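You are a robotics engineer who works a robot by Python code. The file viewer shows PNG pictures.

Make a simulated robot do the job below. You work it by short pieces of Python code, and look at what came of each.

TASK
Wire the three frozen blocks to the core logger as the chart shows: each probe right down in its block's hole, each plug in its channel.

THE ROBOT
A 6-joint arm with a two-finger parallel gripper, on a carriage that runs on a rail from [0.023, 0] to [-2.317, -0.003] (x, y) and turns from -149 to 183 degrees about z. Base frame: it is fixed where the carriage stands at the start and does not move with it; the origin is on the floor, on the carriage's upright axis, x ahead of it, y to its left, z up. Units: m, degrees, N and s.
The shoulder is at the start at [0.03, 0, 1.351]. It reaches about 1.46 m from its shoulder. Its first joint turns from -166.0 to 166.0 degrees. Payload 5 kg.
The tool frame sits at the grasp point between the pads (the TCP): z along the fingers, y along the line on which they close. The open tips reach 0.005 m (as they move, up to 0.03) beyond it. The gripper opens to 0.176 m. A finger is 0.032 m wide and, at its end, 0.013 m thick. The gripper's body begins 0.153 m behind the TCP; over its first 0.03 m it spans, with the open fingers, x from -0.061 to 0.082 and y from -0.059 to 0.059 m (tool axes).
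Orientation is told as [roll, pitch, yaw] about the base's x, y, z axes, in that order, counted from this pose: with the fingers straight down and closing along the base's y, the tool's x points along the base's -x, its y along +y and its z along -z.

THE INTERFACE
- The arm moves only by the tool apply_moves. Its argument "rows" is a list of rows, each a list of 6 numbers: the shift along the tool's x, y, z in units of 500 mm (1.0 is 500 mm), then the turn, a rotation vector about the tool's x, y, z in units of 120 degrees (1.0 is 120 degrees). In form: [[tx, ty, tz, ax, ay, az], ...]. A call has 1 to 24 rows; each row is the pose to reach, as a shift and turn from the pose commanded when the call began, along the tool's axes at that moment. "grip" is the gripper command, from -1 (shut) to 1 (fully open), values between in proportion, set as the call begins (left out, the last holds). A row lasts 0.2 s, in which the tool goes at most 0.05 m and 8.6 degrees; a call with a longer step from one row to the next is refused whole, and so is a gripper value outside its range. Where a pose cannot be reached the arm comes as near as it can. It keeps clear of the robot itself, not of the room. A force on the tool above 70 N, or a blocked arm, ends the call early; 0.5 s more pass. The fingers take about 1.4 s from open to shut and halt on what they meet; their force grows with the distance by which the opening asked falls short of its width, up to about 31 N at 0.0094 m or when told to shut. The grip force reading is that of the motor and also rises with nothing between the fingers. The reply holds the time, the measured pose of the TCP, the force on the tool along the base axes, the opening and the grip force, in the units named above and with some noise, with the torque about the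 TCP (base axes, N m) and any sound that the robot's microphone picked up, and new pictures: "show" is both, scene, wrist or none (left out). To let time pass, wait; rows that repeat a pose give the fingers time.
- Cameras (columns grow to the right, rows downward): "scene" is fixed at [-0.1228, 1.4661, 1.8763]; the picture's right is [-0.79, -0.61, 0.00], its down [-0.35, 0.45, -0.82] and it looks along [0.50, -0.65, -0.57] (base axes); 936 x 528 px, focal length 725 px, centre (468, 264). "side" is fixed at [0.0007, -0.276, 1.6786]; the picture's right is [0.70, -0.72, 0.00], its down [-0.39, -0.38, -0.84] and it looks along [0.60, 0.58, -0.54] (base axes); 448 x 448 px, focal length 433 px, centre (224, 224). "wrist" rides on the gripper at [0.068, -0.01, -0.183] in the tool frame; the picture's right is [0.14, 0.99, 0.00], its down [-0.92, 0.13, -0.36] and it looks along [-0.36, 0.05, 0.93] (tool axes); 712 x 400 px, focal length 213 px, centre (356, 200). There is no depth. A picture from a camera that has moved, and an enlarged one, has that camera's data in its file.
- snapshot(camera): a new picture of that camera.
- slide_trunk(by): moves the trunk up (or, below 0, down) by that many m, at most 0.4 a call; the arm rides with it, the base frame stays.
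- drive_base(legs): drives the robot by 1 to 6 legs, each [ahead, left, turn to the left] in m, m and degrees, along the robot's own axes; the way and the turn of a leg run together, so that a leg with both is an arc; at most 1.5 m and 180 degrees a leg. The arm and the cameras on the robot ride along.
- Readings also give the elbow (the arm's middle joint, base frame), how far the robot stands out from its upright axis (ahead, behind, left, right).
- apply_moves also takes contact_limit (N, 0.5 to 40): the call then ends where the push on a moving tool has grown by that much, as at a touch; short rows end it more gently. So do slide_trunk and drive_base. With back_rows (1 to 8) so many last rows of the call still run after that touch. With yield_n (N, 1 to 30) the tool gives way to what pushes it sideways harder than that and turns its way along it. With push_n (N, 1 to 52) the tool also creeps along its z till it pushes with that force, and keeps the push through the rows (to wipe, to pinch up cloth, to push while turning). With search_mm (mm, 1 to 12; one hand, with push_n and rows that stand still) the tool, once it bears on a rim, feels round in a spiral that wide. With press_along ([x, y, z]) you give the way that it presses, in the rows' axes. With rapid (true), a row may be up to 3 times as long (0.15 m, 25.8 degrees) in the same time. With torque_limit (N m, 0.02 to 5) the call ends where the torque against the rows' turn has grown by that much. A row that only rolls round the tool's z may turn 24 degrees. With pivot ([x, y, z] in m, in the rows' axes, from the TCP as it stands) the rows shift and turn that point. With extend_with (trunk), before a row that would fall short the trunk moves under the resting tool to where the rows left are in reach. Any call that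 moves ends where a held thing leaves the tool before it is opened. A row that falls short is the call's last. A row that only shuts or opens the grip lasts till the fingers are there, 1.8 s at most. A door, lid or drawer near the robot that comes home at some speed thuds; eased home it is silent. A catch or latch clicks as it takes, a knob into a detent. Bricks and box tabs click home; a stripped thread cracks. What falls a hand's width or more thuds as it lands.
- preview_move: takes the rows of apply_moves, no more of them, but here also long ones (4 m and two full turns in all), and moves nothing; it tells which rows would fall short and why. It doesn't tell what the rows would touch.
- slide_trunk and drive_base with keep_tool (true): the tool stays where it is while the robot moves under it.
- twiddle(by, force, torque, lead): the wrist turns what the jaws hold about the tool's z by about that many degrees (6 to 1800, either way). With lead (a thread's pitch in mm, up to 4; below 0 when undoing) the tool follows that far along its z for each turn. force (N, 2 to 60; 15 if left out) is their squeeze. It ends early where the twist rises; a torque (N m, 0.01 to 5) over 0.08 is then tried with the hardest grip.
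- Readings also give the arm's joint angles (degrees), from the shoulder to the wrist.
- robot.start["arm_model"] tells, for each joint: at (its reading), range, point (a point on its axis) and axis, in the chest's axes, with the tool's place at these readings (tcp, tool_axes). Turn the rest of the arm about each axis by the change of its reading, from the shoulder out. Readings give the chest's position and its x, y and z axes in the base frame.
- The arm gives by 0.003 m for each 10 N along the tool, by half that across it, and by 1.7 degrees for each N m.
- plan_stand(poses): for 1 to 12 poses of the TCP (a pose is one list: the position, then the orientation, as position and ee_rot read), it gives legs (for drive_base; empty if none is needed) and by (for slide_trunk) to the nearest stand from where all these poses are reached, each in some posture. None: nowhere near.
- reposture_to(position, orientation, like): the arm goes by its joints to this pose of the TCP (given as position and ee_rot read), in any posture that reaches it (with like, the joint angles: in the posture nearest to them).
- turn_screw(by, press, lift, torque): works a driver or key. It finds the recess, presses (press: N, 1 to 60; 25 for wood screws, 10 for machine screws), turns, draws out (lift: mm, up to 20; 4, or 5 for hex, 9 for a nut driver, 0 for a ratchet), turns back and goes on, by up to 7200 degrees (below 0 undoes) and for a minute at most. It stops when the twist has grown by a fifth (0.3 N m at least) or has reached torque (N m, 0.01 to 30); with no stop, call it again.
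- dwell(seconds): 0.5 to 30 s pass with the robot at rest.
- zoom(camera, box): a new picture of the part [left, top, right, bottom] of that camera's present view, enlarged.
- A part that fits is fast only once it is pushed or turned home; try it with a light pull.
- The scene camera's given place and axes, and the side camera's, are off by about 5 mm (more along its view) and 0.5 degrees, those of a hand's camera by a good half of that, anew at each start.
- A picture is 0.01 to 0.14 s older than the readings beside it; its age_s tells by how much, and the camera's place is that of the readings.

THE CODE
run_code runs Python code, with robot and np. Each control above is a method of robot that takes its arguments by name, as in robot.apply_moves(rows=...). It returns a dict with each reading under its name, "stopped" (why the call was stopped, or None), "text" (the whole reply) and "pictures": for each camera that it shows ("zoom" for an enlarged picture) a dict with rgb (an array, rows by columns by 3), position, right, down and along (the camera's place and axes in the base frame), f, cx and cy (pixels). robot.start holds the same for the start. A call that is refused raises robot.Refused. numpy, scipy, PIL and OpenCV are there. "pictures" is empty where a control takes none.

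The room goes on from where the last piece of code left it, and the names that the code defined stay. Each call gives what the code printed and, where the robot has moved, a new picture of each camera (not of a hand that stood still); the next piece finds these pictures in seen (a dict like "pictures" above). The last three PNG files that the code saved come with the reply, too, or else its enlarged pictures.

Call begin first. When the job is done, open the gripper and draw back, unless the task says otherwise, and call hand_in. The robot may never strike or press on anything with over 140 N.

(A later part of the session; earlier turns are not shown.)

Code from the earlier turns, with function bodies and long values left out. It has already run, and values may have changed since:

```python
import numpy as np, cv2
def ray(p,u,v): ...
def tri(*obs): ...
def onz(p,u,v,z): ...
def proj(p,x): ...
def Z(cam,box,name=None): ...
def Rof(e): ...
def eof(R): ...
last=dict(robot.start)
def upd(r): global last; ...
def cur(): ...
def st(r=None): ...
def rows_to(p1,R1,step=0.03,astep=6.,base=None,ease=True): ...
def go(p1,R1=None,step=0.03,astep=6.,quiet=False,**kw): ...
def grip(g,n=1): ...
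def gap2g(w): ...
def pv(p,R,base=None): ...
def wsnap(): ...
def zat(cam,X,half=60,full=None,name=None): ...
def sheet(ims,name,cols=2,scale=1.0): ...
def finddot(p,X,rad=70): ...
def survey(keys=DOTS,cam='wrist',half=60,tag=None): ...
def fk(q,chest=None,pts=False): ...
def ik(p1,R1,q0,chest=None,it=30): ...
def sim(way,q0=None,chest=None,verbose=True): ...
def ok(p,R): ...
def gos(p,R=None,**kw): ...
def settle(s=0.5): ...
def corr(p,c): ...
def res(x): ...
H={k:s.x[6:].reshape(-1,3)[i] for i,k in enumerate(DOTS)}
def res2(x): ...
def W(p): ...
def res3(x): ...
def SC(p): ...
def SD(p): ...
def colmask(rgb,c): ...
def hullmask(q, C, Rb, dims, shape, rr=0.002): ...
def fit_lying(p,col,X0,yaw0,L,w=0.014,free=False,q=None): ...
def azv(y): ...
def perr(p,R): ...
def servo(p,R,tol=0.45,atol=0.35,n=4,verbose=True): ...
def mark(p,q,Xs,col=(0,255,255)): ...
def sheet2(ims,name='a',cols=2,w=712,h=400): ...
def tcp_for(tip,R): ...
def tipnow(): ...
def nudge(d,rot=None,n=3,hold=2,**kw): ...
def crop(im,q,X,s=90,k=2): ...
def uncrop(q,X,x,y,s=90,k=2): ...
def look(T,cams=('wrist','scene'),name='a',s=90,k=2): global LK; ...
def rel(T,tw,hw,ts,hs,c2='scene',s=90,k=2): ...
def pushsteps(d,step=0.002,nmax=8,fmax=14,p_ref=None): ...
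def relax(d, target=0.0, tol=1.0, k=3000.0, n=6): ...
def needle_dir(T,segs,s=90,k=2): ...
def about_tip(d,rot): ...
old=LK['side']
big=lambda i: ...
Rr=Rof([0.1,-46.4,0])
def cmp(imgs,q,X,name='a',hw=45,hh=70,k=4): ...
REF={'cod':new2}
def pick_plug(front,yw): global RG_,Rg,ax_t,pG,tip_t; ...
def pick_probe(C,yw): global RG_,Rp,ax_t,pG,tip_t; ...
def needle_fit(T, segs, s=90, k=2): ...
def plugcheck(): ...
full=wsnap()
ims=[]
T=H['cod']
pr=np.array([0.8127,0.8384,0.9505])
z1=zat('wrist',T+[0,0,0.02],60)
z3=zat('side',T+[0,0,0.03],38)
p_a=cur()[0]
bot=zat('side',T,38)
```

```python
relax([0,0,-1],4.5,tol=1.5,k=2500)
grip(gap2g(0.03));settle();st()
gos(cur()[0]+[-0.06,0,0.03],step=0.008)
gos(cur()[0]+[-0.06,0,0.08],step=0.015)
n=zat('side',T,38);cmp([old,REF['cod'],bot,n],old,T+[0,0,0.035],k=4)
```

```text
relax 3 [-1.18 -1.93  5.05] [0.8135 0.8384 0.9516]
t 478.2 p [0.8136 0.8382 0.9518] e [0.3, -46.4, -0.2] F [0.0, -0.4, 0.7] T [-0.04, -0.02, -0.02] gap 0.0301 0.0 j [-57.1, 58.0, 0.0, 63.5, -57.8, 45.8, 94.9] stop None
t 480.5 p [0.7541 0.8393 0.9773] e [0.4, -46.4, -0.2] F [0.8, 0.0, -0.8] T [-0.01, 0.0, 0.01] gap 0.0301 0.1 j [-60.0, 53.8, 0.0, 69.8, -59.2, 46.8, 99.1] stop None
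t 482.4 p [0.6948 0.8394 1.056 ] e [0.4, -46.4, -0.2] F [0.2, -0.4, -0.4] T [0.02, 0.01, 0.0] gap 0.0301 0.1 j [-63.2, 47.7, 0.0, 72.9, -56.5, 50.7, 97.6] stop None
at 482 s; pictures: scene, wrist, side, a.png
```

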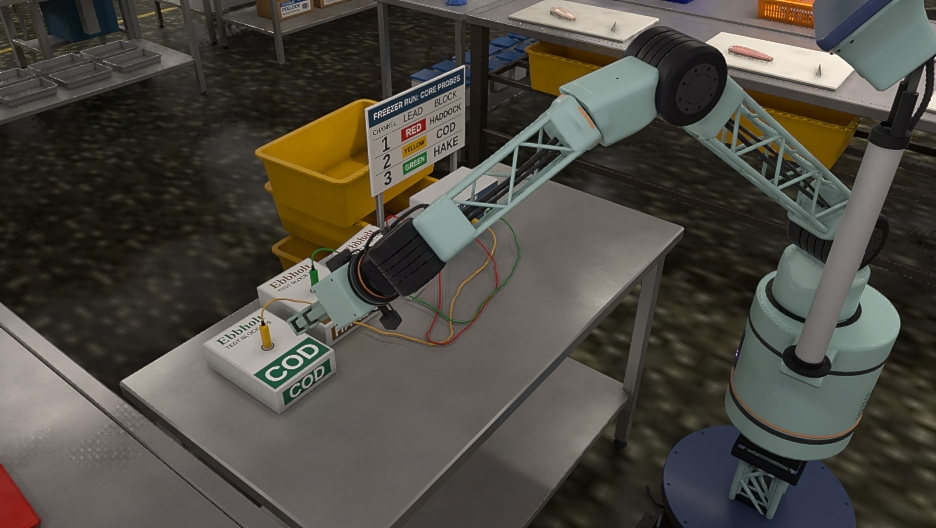

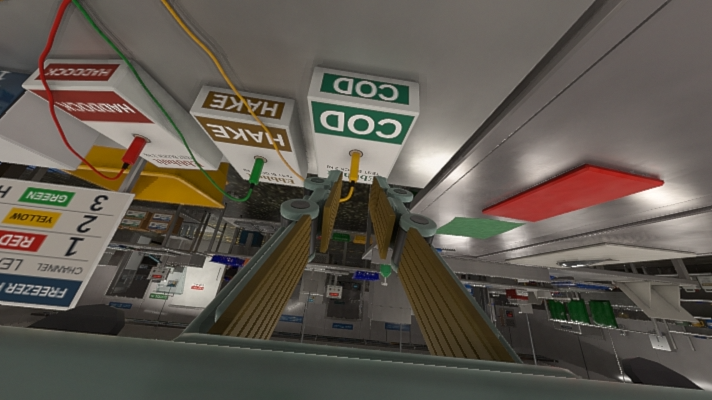

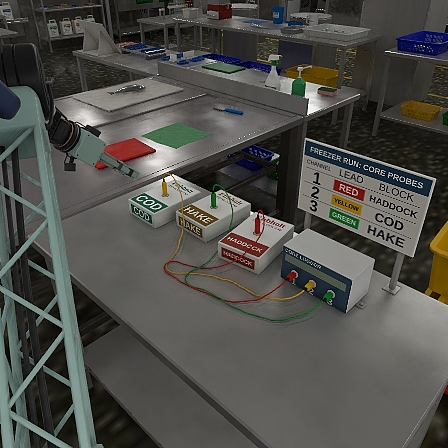

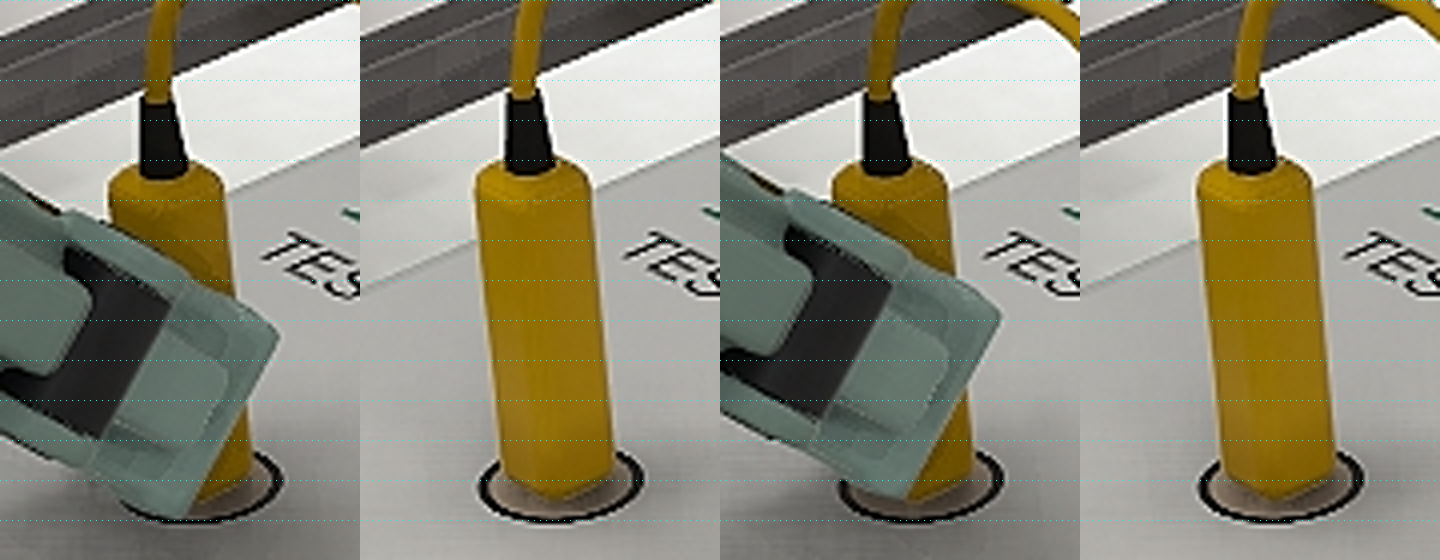

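```python
gos([0.60,0.82,1.16],[0,-20,0],step=0.02,astep=4)
gos([0.45,0.88,1.24],[0,0,0],step=0.02,astep=4,grip=1)
r=upd(robot.dwell(seconds=10));st()
a=Z('scene',[195,160,545,420])
b=Z('side',[120,130,420,340])
ims=[]
for k in['cod','hake','had']:
    n=zat('side',H[k],38);X=H[k]+[0,0,0.035];u,v=np.round(proj(n,X)).astype(int)
    for i in(REF[k],n):ims.append(cv2.resize(i['rgb'][v-85:v+85,u-40:u+40],None,fx=2.5,fy=2.5))
sheet(ims,'b',cols=6)
c=zat('scene',H['s2']+[-0.02,0,0],45)
sheet2([a,c,b],'a')
```

```text
t 484.5 p [0.5997 0.8224 1.1605] e [-0.1, -20.2, -0.1] F [-0.2, 0.5, 0.0] T [0.04, 0.02, 0.03] gap 0.0301 0.1 j [-61.1, 42.3, 0.0, 60.4, -19.0, 68.4, 66.8] stop None
t 486.8 p [0.451  0.8779 1.2414] e [0.2, -0.2, 0.1] F [-0.5, -0.9, 0.5] T [0.04, -0.01, -0.01] gap 0.1763 0.0 j [-64.5, 47.0, 0.0, 38.5, -0.2, 94.2, 64.4] stop None
t 496.8 p [0.4506 0.8783 1.2412] e [-0.1, 0.2, 0.1] F [-0.1, 0.3, 0.2] T [-0.04, -0.01, 0.02] gap 0.1763 0.1 j [-64.4, 47.5, 0.0, 37.4, 0.1, 95.2, 64.3] stop None
at 497 s; pictures: scene, wrist, side, b.png, a.png
```

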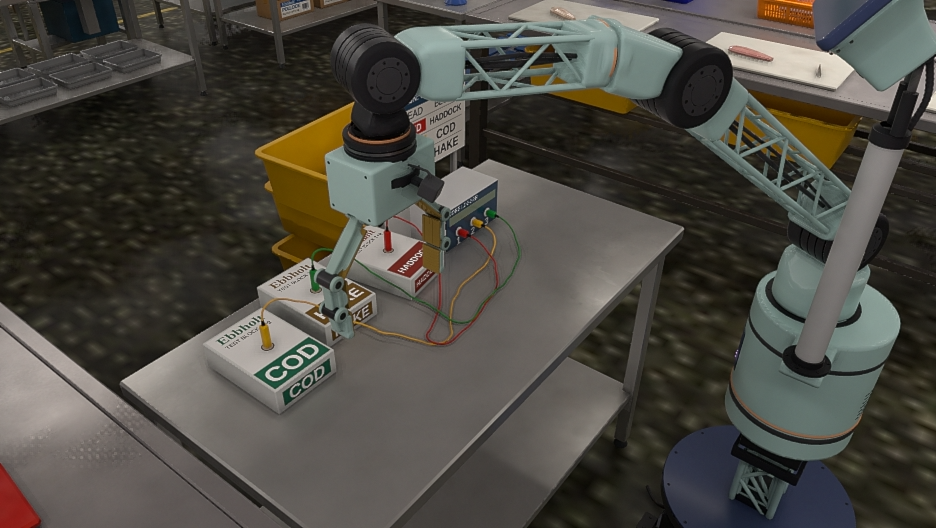

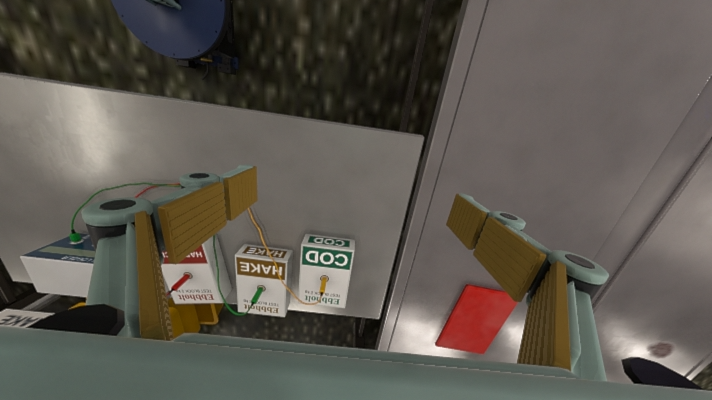

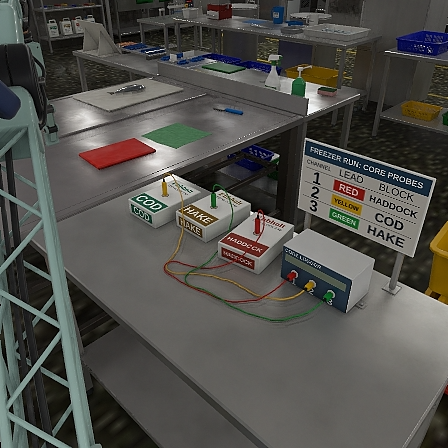

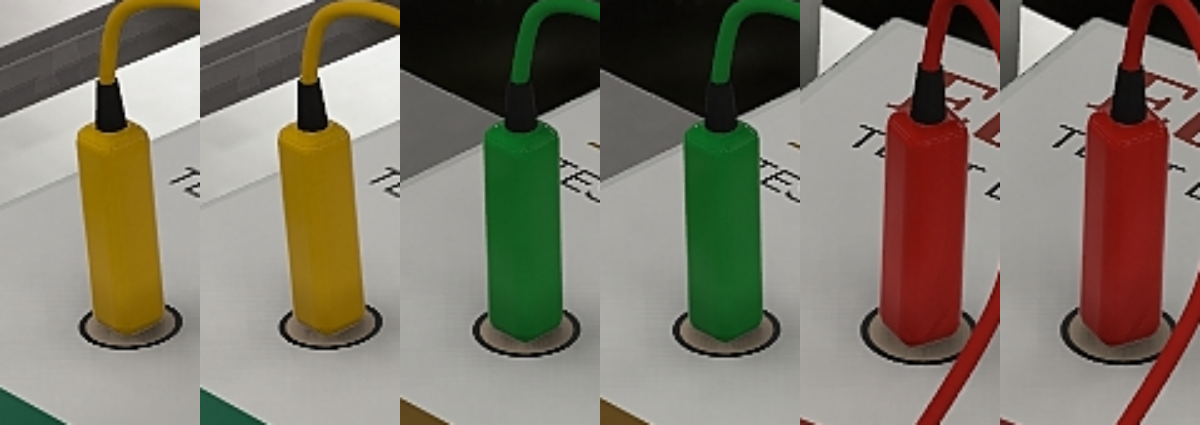

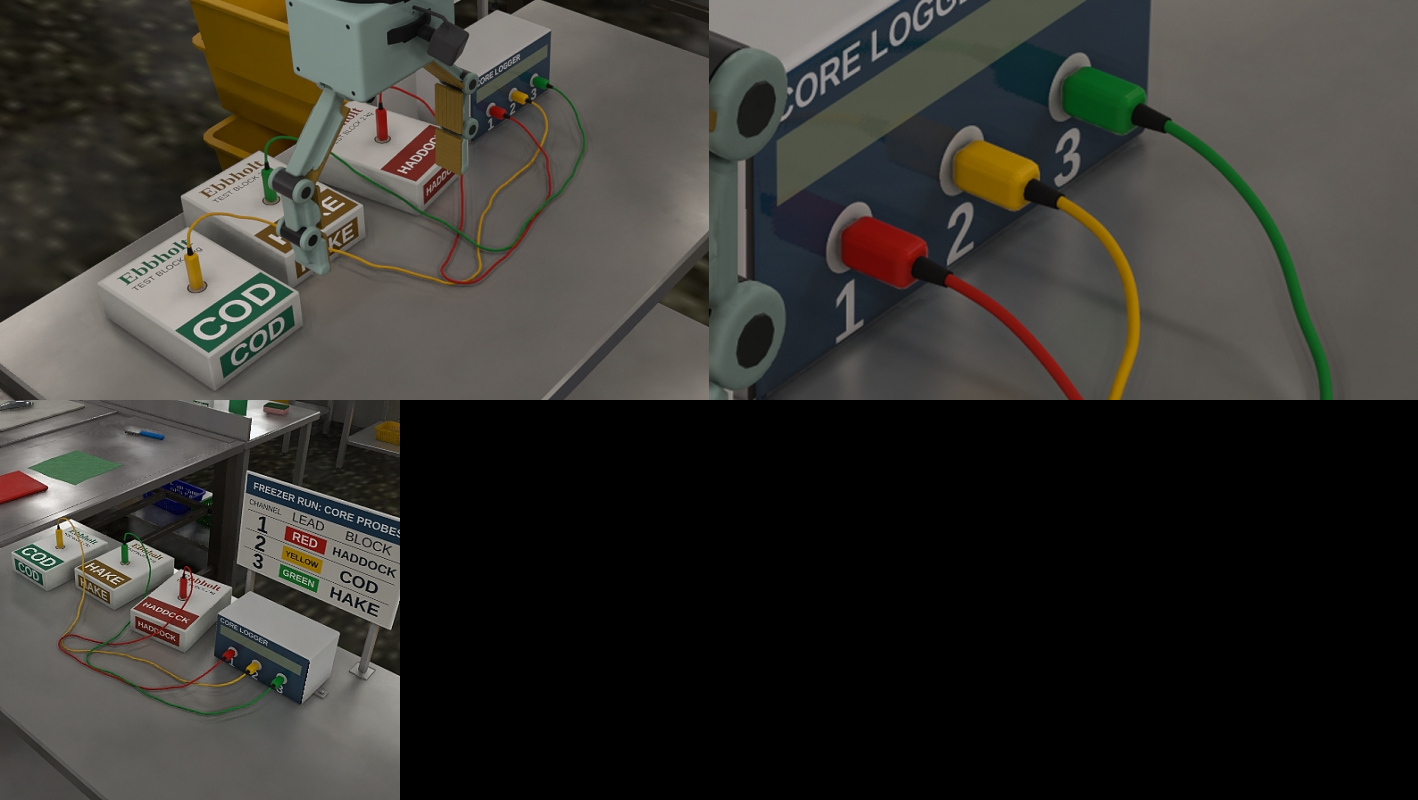

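Request:
hand_in()

```text
Handed in.
```

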